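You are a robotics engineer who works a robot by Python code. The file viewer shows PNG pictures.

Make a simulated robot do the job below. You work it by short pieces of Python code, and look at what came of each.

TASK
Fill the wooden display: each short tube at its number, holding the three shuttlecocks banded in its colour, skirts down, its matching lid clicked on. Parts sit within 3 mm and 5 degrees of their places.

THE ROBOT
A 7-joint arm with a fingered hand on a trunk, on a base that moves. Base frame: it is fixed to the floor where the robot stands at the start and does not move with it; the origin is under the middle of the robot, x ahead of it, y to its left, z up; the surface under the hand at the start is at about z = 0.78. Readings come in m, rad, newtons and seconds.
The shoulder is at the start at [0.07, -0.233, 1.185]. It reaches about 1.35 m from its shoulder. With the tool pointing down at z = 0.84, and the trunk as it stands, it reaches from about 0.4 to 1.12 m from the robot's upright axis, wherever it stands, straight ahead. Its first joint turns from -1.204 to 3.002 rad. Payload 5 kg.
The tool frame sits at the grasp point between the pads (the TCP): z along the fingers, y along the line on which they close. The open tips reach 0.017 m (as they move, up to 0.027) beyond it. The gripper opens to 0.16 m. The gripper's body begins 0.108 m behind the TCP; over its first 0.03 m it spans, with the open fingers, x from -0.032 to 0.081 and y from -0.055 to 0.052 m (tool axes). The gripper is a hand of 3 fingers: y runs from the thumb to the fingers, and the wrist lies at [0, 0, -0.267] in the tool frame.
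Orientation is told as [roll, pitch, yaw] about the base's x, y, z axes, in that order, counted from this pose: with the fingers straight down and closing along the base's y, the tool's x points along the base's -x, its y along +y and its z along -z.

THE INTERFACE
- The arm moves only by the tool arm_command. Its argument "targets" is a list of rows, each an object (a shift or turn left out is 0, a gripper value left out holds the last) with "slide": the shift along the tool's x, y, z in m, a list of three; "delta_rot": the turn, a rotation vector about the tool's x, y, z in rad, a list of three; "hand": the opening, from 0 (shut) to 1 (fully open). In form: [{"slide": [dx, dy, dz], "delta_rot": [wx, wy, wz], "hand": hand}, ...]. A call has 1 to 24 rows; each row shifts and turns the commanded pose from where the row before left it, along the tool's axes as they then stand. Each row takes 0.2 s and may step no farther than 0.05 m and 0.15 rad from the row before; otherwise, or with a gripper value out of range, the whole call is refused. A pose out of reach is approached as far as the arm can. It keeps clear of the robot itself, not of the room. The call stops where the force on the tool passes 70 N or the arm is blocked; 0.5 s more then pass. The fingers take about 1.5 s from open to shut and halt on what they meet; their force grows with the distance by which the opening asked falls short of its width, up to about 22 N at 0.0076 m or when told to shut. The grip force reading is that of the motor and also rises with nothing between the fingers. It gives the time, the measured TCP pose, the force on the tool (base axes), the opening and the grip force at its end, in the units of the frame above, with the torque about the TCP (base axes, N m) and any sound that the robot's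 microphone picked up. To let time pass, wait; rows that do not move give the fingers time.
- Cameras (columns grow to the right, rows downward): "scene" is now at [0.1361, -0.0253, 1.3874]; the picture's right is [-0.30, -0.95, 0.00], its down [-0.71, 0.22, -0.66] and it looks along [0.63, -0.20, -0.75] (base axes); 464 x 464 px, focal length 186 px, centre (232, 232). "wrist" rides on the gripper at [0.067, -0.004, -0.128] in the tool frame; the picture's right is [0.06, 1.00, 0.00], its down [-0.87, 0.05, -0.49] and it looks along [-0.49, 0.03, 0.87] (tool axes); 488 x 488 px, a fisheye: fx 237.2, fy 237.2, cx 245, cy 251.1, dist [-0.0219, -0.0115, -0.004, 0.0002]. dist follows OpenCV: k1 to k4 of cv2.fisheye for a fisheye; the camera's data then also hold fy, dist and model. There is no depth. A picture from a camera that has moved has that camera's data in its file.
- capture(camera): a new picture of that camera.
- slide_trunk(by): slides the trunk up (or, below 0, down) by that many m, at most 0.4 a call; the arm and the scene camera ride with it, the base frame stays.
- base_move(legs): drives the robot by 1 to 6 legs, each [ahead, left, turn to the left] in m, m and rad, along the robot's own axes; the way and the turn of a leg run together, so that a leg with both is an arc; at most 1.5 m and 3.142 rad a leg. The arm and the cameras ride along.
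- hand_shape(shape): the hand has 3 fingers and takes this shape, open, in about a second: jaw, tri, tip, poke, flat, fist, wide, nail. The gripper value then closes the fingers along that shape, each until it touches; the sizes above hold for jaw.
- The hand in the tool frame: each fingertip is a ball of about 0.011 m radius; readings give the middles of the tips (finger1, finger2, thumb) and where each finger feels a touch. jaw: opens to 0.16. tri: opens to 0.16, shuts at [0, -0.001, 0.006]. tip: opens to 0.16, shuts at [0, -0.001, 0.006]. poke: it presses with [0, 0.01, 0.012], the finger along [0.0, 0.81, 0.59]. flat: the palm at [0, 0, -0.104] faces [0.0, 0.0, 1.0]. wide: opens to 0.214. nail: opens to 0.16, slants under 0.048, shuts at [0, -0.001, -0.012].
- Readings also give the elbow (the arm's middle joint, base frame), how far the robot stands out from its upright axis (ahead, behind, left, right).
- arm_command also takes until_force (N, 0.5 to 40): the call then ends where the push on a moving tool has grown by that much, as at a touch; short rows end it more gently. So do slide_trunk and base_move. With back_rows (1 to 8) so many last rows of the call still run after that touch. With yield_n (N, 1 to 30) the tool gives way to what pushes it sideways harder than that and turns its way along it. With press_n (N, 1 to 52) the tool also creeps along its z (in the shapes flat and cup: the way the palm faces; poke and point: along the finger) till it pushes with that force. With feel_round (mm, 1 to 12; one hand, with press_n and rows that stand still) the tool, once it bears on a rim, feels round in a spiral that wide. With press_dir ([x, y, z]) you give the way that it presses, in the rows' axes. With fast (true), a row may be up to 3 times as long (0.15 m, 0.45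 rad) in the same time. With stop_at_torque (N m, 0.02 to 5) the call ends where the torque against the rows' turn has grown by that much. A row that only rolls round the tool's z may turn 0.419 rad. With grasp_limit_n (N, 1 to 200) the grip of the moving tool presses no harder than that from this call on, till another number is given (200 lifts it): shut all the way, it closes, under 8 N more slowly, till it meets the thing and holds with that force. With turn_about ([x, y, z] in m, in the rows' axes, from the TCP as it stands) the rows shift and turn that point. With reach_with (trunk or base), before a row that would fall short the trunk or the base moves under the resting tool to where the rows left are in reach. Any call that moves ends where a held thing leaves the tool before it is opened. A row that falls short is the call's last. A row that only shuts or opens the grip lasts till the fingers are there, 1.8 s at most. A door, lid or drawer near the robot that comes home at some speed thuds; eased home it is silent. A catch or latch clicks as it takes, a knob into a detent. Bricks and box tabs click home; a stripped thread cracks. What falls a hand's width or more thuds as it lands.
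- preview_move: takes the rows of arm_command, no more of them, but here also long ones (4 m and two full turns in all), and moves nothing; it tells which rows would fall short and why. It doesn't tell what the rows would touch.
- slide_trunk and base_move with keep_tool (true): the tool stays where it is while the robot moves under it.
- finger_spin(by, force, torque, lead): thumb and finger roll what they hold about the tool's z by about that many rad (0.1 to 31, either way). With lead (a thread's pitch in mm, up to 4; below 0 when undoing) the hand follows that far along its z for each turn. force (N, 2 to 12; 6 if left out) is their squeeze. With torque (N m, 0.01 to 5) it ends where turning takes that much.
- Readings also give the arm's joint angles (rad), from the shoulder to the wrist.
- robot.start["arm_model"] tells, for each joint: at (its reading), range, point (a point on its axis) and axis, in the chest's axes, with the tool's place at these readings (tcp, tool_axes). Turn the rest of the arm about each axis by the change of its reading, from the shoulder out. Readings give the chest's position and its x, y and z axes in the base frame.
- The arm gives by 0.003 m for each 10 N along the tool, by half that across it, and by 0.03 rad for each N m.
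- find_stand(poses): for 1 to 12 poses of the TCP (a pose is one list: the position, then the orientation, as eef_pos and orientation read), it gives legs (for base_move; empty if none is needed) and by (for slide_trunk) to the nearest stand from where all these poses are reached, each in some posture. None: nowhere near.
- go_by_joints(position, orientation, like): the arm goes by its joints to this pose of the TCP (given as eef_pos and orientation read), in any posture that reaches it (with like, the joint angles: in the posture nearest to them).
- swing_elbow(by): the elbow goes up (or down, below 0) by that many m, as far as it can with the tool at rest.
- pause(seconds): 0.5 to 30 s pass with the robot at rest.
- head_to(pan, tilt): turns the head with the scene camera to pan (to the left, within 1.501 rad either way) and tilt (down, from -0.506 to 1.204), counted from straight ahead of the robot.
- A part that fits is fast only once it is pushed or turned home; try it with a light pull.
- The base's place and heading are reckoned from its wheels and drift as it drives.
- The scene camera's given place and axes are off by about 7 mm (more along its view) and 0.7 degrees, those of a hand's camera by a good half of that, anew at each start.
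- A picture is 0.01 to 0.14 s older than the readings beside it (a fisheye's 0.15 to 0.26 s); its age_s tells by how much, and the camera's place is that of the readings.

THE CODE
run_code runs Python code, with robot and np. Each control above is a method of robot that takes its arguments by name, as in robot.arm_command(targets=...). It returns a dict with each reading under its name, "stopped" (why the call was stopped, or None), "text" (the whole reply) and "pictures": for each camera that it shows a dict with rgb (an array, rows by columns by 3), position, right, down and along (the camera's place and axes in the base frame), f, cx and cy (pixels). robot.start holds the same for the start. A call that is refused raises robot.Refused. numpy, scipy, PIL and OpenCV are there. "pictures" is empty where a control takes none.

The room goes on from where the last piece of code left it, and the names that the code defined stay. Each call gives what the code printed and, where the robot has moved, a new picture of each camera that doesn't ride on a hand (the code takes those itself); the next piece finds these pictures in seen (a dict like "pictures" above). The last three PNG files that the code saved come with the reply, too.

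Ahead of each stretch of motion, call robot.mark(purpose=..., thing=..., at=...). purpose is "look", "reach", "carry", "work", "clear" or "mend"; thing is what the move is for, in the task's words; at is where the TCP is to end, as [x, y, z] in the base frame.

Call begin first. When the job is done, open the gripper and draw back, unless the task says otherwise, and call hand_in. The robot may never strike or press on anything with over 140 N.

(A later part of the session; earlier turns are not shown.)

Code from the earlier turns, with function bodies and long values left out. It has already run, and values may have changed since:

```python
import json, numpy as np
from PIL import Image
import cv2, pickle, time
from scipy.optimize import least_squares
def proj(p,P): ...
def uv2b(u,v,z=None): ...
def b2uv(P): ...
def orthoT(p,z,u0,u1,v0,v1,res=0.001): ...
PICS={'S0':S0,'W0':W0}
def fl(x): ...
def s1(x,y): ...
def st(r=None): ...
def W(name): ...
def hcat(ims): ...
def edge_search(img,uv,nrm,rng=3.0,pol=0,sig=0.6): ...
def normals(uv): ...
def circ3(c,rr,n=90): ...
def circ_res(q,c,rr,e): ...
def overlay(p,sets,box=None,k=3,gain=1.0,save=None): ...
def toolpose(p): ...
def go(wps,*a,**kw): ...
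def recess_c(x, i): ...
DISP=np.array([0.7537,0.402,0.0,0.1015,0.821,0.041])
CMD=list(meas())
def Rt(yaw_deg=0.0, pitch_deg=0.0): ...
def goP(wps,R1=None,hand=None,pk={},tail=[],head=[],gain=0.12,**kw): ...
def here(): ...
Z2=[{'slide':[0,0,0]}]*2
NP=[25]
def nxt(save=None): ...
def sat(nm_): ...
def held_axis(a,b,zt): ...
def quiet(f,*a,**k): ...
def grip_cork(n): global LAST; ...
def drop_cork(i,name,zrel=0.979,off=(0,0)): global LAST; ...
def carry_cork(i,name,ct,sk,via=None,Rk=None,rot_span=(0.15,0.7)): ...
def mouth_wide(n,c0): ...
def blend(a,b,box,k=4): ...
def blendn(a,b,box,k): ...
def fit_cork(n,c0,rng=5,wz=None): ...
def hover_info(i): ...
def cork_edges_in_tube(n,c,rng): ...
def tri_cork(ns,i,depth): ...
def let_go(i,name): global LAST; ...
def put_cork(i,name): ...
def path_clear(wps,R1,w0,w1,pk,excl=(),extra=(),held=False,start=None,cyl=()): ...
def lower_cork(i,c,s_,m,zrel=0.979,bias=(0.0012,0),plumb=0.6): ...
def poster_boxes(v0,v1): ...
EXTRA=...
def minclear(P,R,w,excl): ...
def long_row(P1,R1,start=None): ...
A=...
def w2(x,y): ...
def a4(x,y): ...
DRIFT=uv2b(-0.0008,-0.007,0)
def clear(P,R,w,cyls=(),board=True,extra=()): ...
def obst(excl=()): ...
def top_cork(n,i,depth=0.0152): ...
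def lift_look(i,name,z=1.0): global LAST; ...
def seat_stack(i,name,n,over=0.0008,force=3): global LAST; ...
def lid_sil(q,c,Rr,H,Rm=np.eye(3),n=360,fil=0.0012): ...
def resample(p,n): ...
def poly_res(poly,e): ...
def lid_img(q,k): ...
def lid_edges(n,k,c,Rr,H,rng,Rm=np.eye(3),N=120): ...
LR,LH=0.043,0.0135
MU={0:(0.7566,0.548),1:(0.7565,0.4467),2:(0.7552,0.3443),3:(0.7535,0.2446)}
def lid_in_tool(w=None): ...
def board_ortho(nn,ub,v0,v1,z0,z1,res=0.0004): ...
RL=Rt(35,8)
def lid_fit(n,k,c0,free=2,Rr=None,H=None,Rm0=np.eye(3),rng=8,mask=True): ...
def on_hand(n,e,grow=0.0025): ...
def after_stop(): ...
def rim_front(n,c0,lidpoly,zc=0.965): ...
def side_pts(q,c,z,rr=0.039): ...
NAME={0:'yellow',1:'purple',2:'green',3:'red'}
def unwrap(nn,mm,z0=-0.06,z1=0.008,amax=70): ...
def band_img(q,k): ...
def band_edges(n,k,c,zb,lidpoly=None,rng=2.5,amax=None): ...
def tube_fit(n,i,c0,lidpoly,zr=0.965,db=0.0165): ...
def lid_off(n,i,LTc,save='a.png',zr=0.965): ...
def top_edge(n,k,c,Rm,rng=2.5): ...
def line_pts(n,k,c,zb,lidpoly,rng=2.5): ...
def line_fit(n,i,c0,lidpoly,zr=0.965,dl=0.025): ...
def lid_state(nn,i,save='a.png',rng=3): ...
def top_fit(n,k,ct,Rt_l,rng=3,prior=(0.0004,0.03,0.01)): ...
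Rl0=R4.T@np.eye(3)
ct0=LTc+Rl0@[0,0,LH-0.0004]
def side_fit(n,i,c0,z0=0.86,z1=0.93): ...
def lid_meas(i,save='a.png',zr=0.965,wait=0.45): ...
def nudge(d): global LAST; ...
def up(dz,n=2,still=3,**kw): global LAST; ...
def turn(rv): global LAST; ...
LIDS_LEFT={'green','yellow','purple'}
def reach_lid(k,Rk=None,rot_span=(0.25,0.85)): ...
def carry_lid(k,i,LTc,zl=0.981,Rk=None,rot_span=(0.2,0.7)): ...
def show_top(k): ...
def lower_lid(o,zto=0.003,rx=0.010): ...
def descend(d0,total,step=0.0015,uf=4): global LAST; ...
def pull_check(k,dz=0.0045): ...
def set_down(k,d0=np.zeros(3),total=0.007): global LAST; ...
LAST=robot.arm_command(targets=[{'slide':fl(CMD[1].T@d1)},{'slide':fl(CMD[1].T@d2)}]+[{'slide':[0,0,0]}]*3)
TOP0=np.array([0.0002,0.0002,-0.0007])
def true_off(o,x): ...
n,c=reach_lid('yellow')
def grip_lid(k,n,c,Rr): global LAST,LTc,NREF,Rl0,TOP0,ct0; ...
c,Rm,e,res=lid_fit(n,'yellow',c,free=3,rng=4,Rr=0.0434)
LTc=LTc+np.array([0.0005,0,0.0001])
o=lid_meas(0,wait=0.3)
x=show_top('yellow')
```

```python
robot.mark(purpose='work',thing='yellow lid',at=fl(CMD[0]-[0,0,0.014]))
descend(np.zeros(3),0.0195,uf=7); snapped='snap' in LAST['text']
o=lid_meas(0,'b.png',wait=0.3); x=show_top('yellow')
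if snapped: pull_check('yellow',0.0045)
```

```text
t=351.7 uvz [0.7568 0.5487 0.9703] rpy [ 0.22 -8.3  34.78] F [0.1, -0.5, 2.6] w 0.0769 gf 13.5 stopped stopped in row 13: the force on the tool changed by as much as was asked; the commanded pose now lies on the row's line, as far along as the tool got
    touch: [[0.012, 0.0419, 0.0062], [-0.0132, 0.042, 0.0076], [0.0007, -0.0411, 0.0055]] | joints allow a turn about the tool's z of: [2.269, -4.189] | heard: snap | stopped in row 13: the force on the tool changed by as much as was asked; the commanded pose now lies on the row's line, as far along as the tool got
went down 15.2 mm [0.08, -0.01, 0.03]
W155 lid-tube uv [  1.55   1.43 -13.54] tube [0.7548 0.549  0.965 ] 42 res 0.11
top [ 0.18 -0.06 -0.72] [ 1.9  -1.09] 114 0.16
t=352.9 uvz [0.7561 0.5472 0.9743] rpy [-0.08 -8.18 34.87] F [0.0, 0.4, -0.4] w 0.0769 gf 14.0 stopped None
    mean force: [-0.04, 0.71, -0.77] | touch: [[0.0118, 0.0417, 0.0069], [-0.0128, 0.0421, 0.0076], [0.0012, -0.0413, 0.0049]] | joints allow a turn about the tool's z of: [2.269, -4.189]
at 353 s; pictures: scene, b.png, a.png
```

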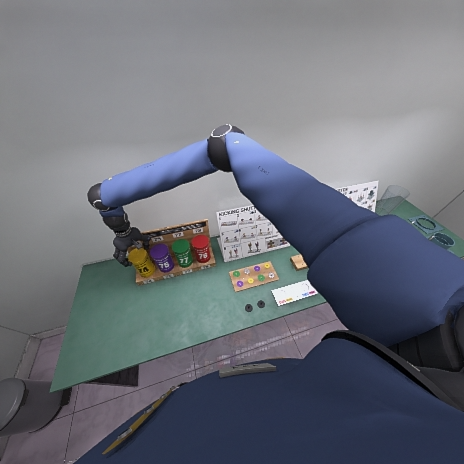

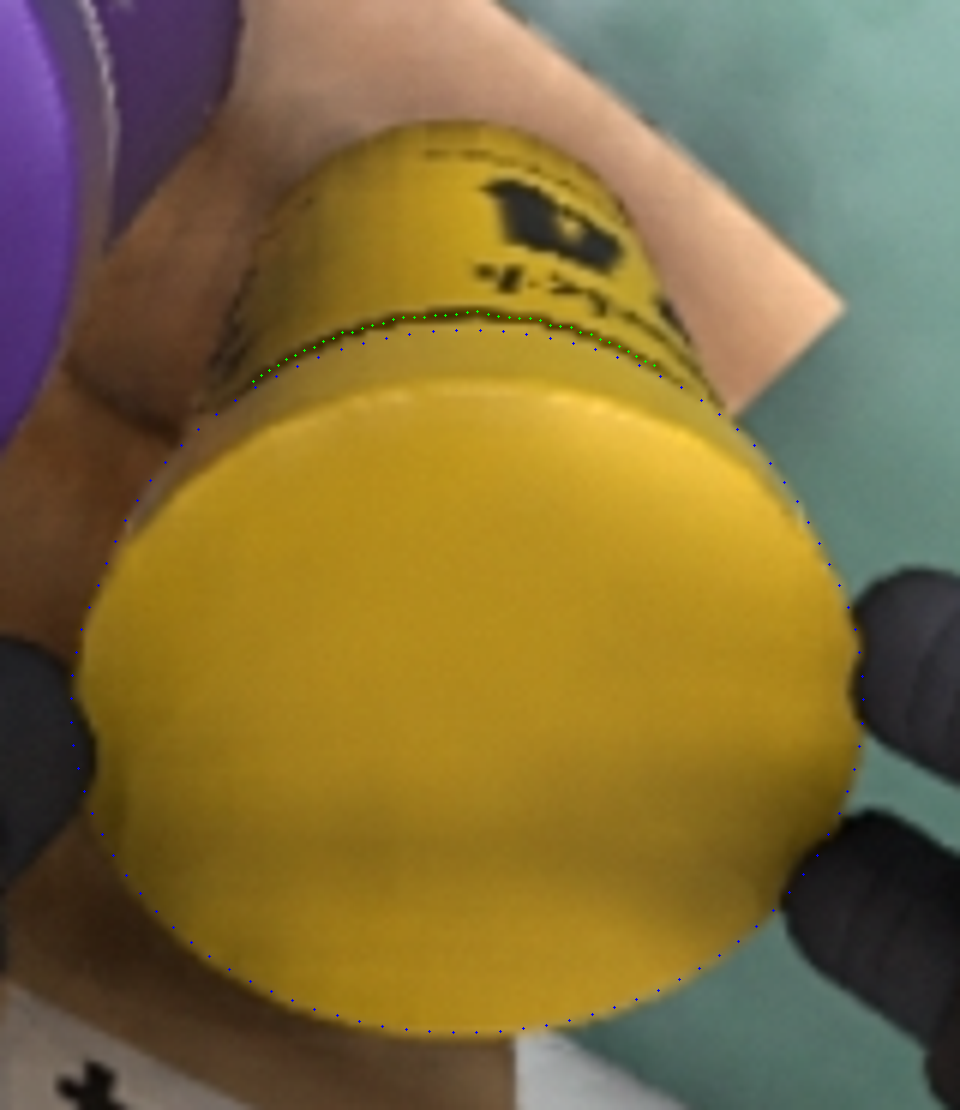

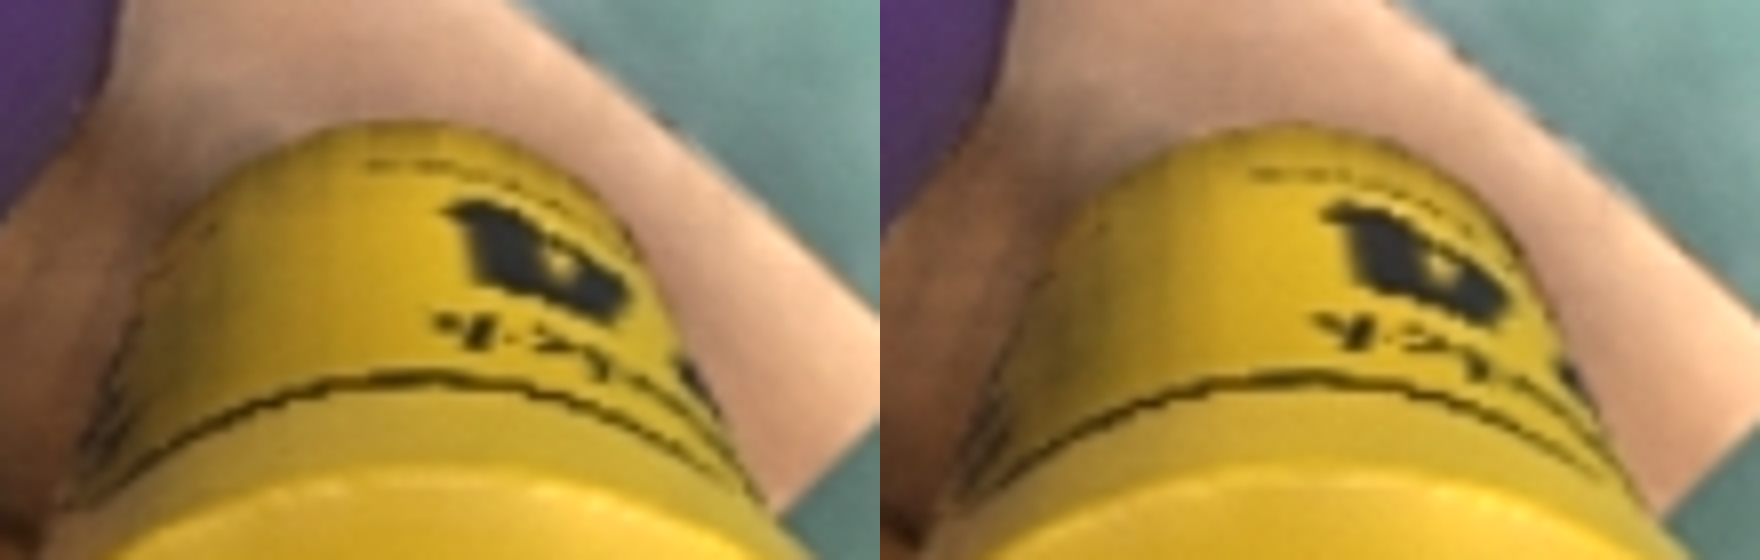

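```python
n=set_down('yellow',Rt(35,0)@np.array([0,0.0007,0]),total=0.008)
assert LAST['grip_width']>0.087 and 'touch' not in LAST
h=here(); Rf=Rt(0,0)
wp=[(h[0],h[1],1.025),(0.66,0.47,1.07),(0.60,0.40,1.08)]
pk=dict(blend=[0.028,0.06],rot_span=(0.3,0.95),vstart=0.012,vend=0.012,hand_from=0.3)
rows=path_clear(wp,Rf,0.09,0.12,pk,[],EXTRA)
t=robot.preview_move(targets=rows)['text']; assert 'every row is in reach' in t
robot.mark(purpose='clear',thing='display',at=fl(uv2b(*wp[-1])))
r=go(wp,Rf,hand=0.8,pk=pk,tail=Z2)
time.sleep(0.4); nF=nxt(); Image.fromarray(PICS[nF]['rgb']).resize((1220,1220),Image.LANCZOS).save('a.png')
```

```text
t=354.7 uvz [0.7577 0.5491 0.9722] rpy [-0.03 -8.1  34.84] F [0.5, -0.4, 0.6] w 0.0769 gf 13.9 stopped stopped in row 7: the force on the tool changed by as much as was asked; the commanded pose now lies on the row's line, as far along as the tool got
    touch: [[0.0121, 0.0424, 0.0068], [-0.0126, 0.0425, 0.0079], [0.0012, -0.0404, 0.0058]] | joints allow a turn about the tool's z of: [2.269, -4.189] | stopped in row 7: the force on the tool changed by as much as was asked; the commanded pose now lies on the row's line, as far along as the tool got
t=355.8 uvz [0.7568 0.5477 0.971 ] rpy [-0.26 -8.12 34.87] F [0.0, 0.0, 0.7] w 0.0893 gf 0.1 stopped None
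    mean force: [-0.06, 0.33, 0.42] | joints allow a turn about the tool's z of: [2.269, -4.189]
11 [(1.6, 4), (2.0, 4), (2.3, 4), (24.8, 4), (58.6, 4), (80.8, 1), (102.0, 2), (119.6, 2), (133.6, 1), (137.0, 1), (140.7, 1)]
t=358.5 rows 11 at [0.599  0.3984 1.0785] err [-1.  -1.6 -1.5] [0.07 0.09 0.2 ] F [-0.7, 0.4, 0.9] w 0.1283 gf 0.1
    mean force: [0.04, -0.36, -0.5]
at 359 s; pictures: scene, b.png, a.png
```

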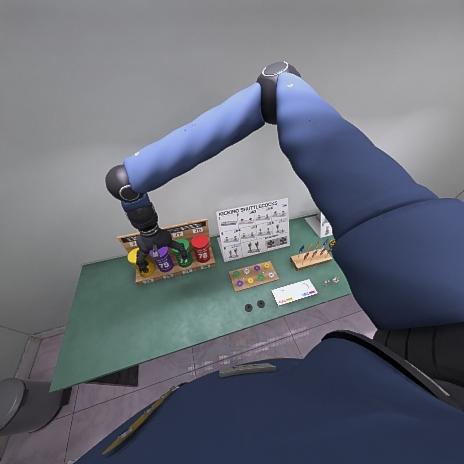

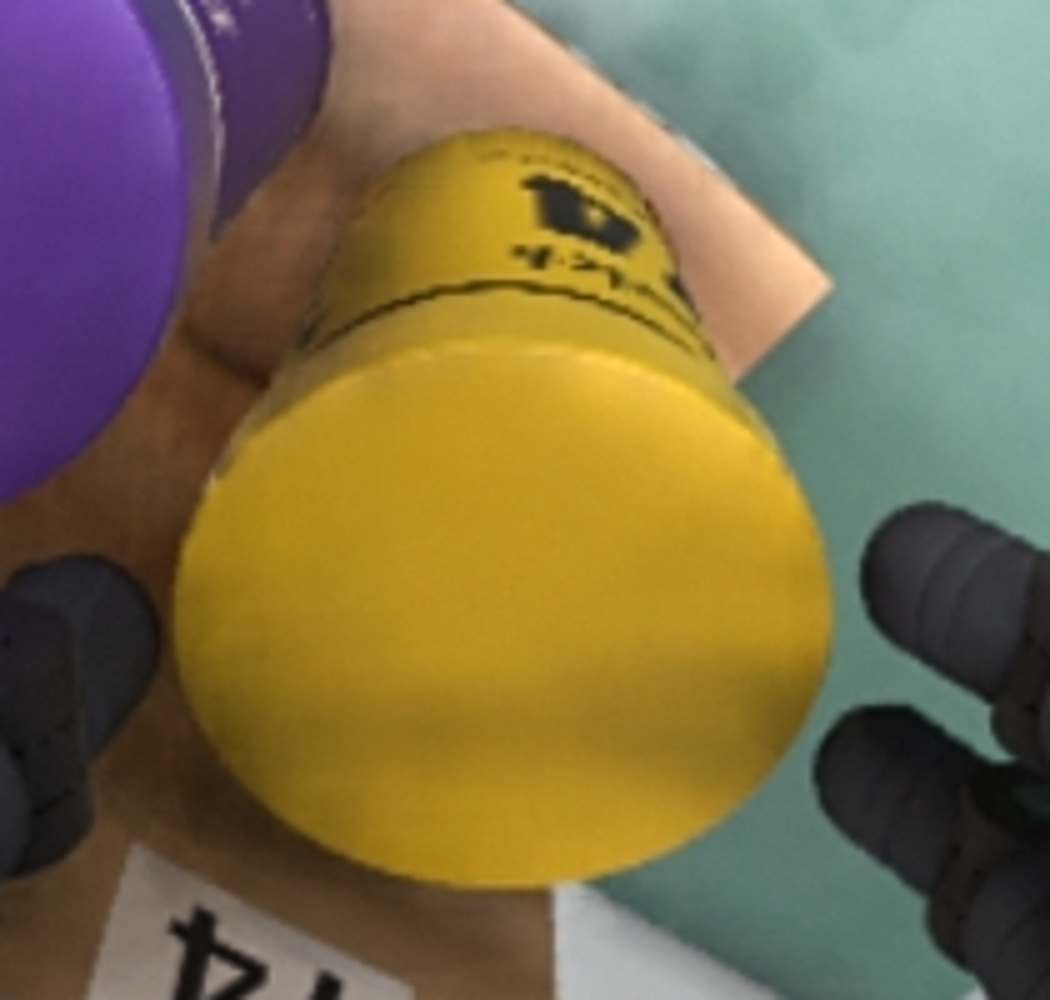

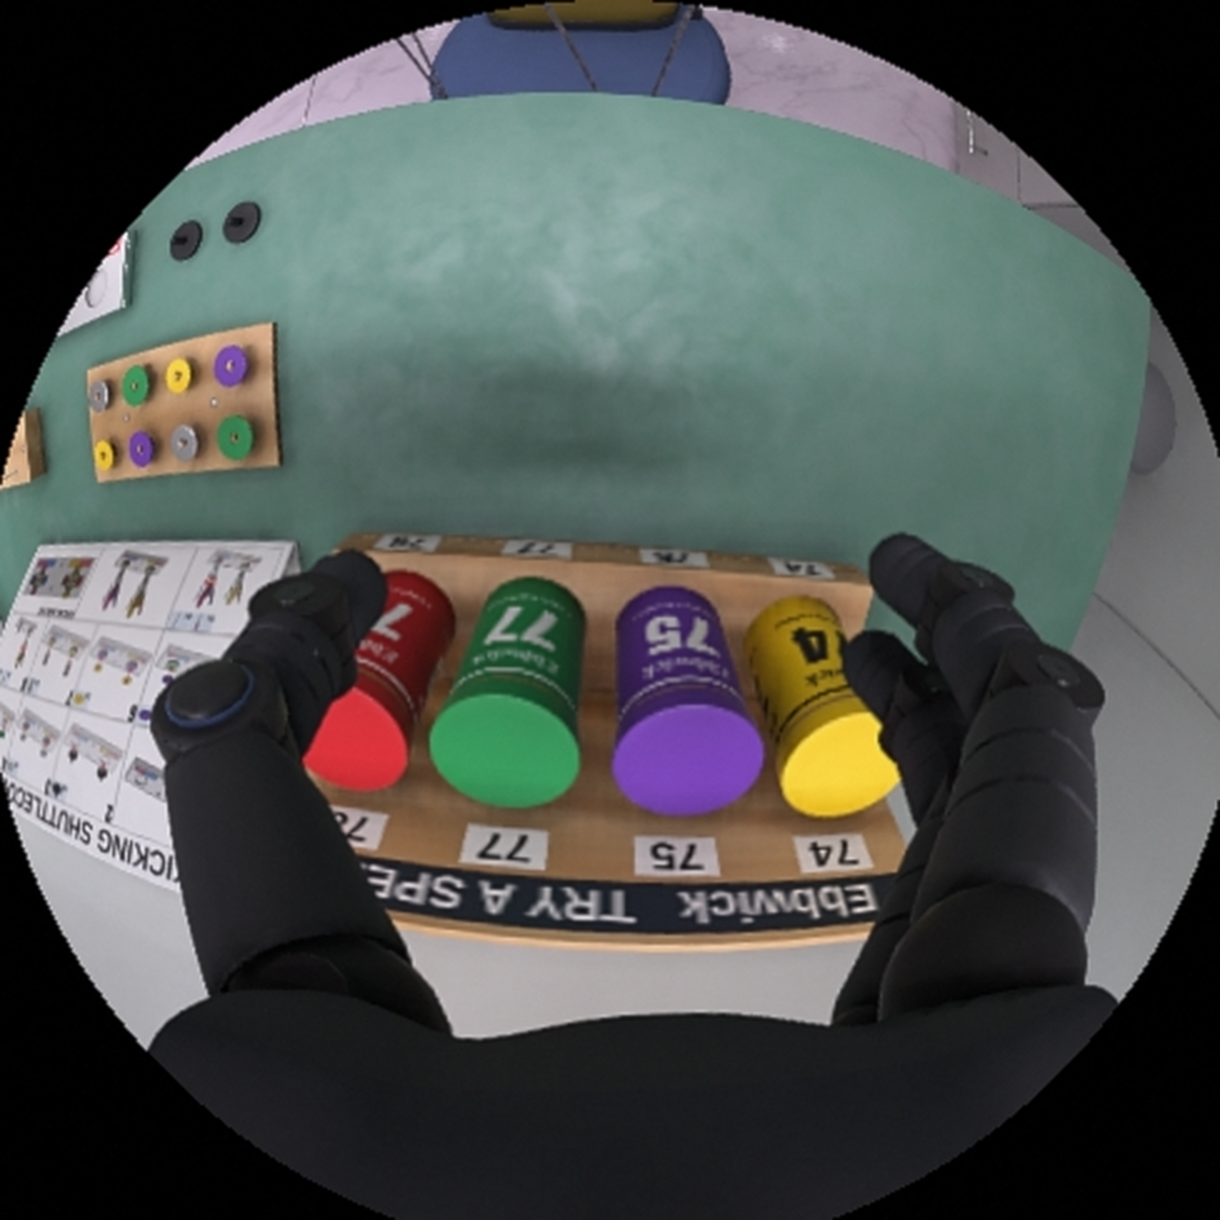

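```python
q=W(nF); sets=[]; C={}
for i in range(4):
    k=NAME[i]; c=uv2b(*MU[i],0.9665); rgb=q['rgb'].astype(float); t=np.linspace(0,2*np.pi,120,endpoint=False); toc=q['position'][:2]-c[:2]; toc/=np.linalg.norm(toc); cs=np.cos(t)*toc[0]+np.sin(t)*toc[1]
    for it in range(4):
        uv=proj(q,circ3(c,0.0427,120)); nr=normals(uv); e,m_=edge_search(rgb,uv,nr,3 if it<2 else 1.5,pol=0); ok=(m_>6)&~on_hand(nF,e,0.001); e=e[ok]
        s_=least_squares(lambda x:circ_res(q,np.r_[x,c[2]],0.0427,e),c[:2],loss='soft_l1',f_scale=0.3,x_scale=1e-3); c[:2]=s_.x
    C[i]=b2uv(c); print(k,np.round(C[i],4),len(e),'res %.2f'%np.median(np.abs(s_.fun)))
    sets.append((proj(q,circ3(c,0.0427,60)),(0,255,255))); sets.append((proj(q,circ3(np.r_[c[:2],0.8215],0.039,60)),(255,255,255)))
A=np.array([C[i][:2] for i in range(4)]); ref=np.array([[DISP[0]-DISP[2]*(1.5-i)*DISP[3],DISP[1]+(1.5-i)*DISP[3]] for i in range(4)]); ref=np.array([b2uv(recess_c(i)+DRIFT)[:2] for i in range(4)]) if 'recess_c' in globals() else ref
dd=(A-ref)*1000; print('lid centre minus recess centre, mm',np.round(dd,1),'less the common part',np.round(dd-dd.mean(0),1))
overlay(PICS[nF],sets,(110,200,380,360),5,1.2,'a.png')
s0=robot.start['pictures']['scene']; s1=robot.capture(camera='scene')['pictures']['scene']
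Image.fromarray(np.concatenate([orthoT(s0,0.79,0.33,0.95,-0.75,0.95,0.0012),orthoT(s1,0.79,0.33,0.95,-0.75,0.95,0.0012),orthoT(seen['scene'],0.79,0.33,0.95,-0.75,0.95,0.0012)][:2],0)).save('b.png')
```

```text
yellow [0.7548 0.5455 0.9665] 80 res 0.10
purple [0.7523 0.4465 0.9665] 120 res 0.20
green [0.7525 0.3434 0.9665] 120 res 0.20
red [0.7515 0.2442 0.9665] 50 res 0.10
Traceback (most recent call last):
  File "code145", line 9, in <module>
    A=np.array([C[i][:2] for i in range(4)]); ref=np.array([[DISP[0]-DISP[2]*(1.5-i)*DISP[3],DISP[1]+(1.5-i)*DISP[3]] for i in range(4)]); ref=np.array([b2uv(recess_c(i)+DRIFT)[:2] for i in range(4)]) if 'recess_c' in globals() else ref
                                                                                                                                                              ~~~~~~~~^^^
TypeError: recess_c() missing 1 required positional argument: 'i'
at 359 s; pictures: none, as the robot has not moved
```

```python
ref=np.array([b2uv(recess_c(DISP,i)+DRIFT)[:2] for i in range(4)]); print(ref)
dd=(A-ref)*1000; print('lid centre minus recess centre, mm',np.round(dd,1).tolist(),'less the common part',np.round(dd-dd.mean(0),1).tolist())
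overlay(PICS[nF],sets,(110,200,380,360),5,1.2,'a.png')
s0=robot.start['pictures']['scene']; s1=robot.capture(camera='scene')['pictures']['scene']
Image.fromarray(np.concatenate([orthoT(s0,0.79,0.33,0.95,-0.75,0.95,0.0012),orthoT(s1,0.79,0.33,0.95,-0.75,0.95,0.0012)],0)).save('b.png')
```

```text
[[0.7555 0.5477]
 [0.7547 0.4459]
 [0.754  0.3442]
 [0.7532 0.2425]]
lid centre minus recess centre, mm [[-0.7, -2.2], [-2.5, 0.5], [-1.4, -0.9], [-1.7, 1.7]] less the common part [[0.9, -2.0], [-0.9, 0.7], [0.1, -0.7], [-0.2, 1.9]]
at 359 s; pictures: a.png, b.png
```

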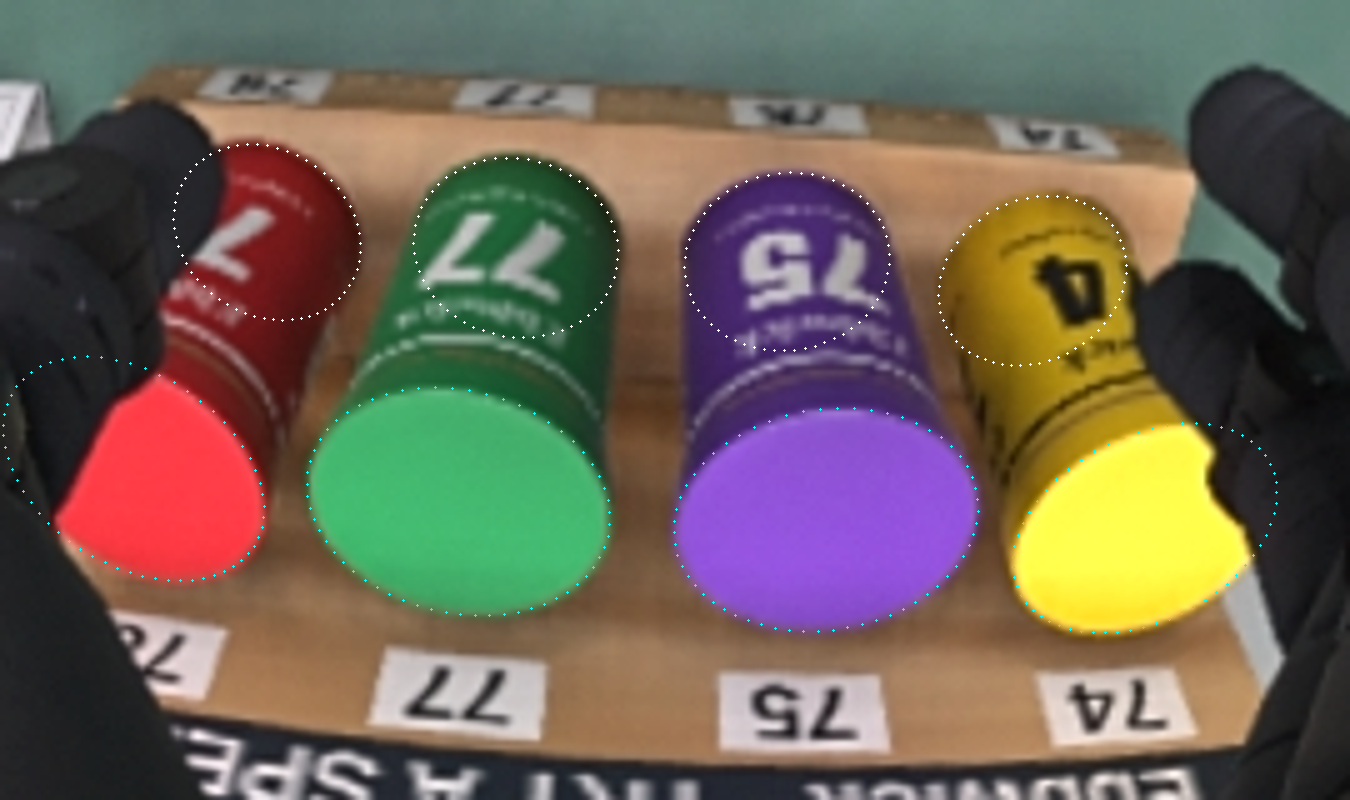

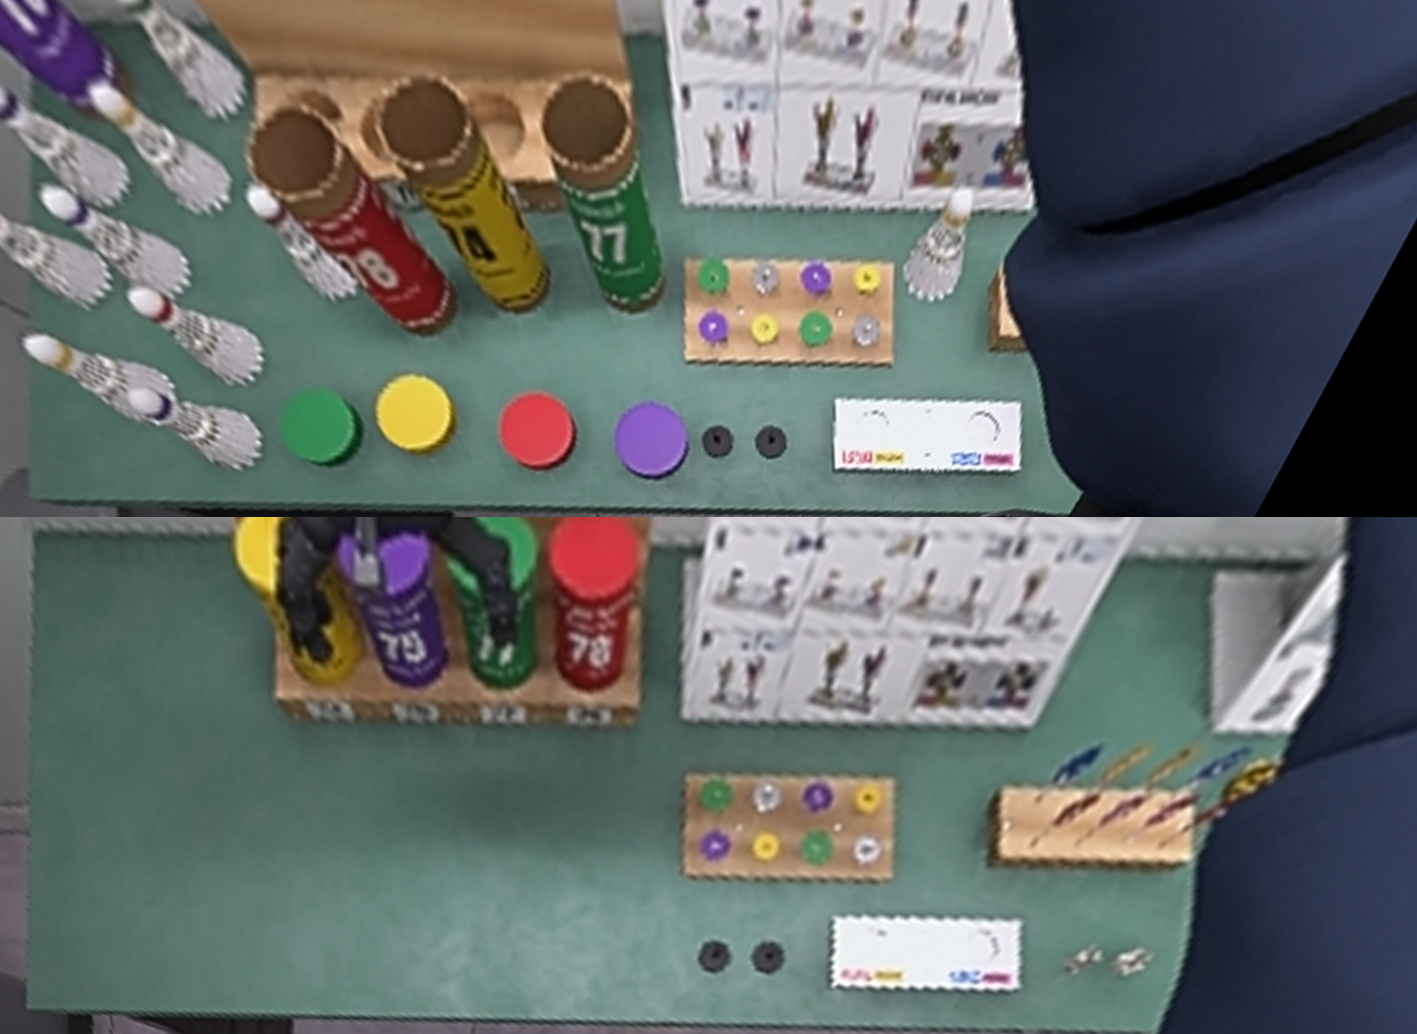

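Request:
hand_in()

```text
Handed in.
```

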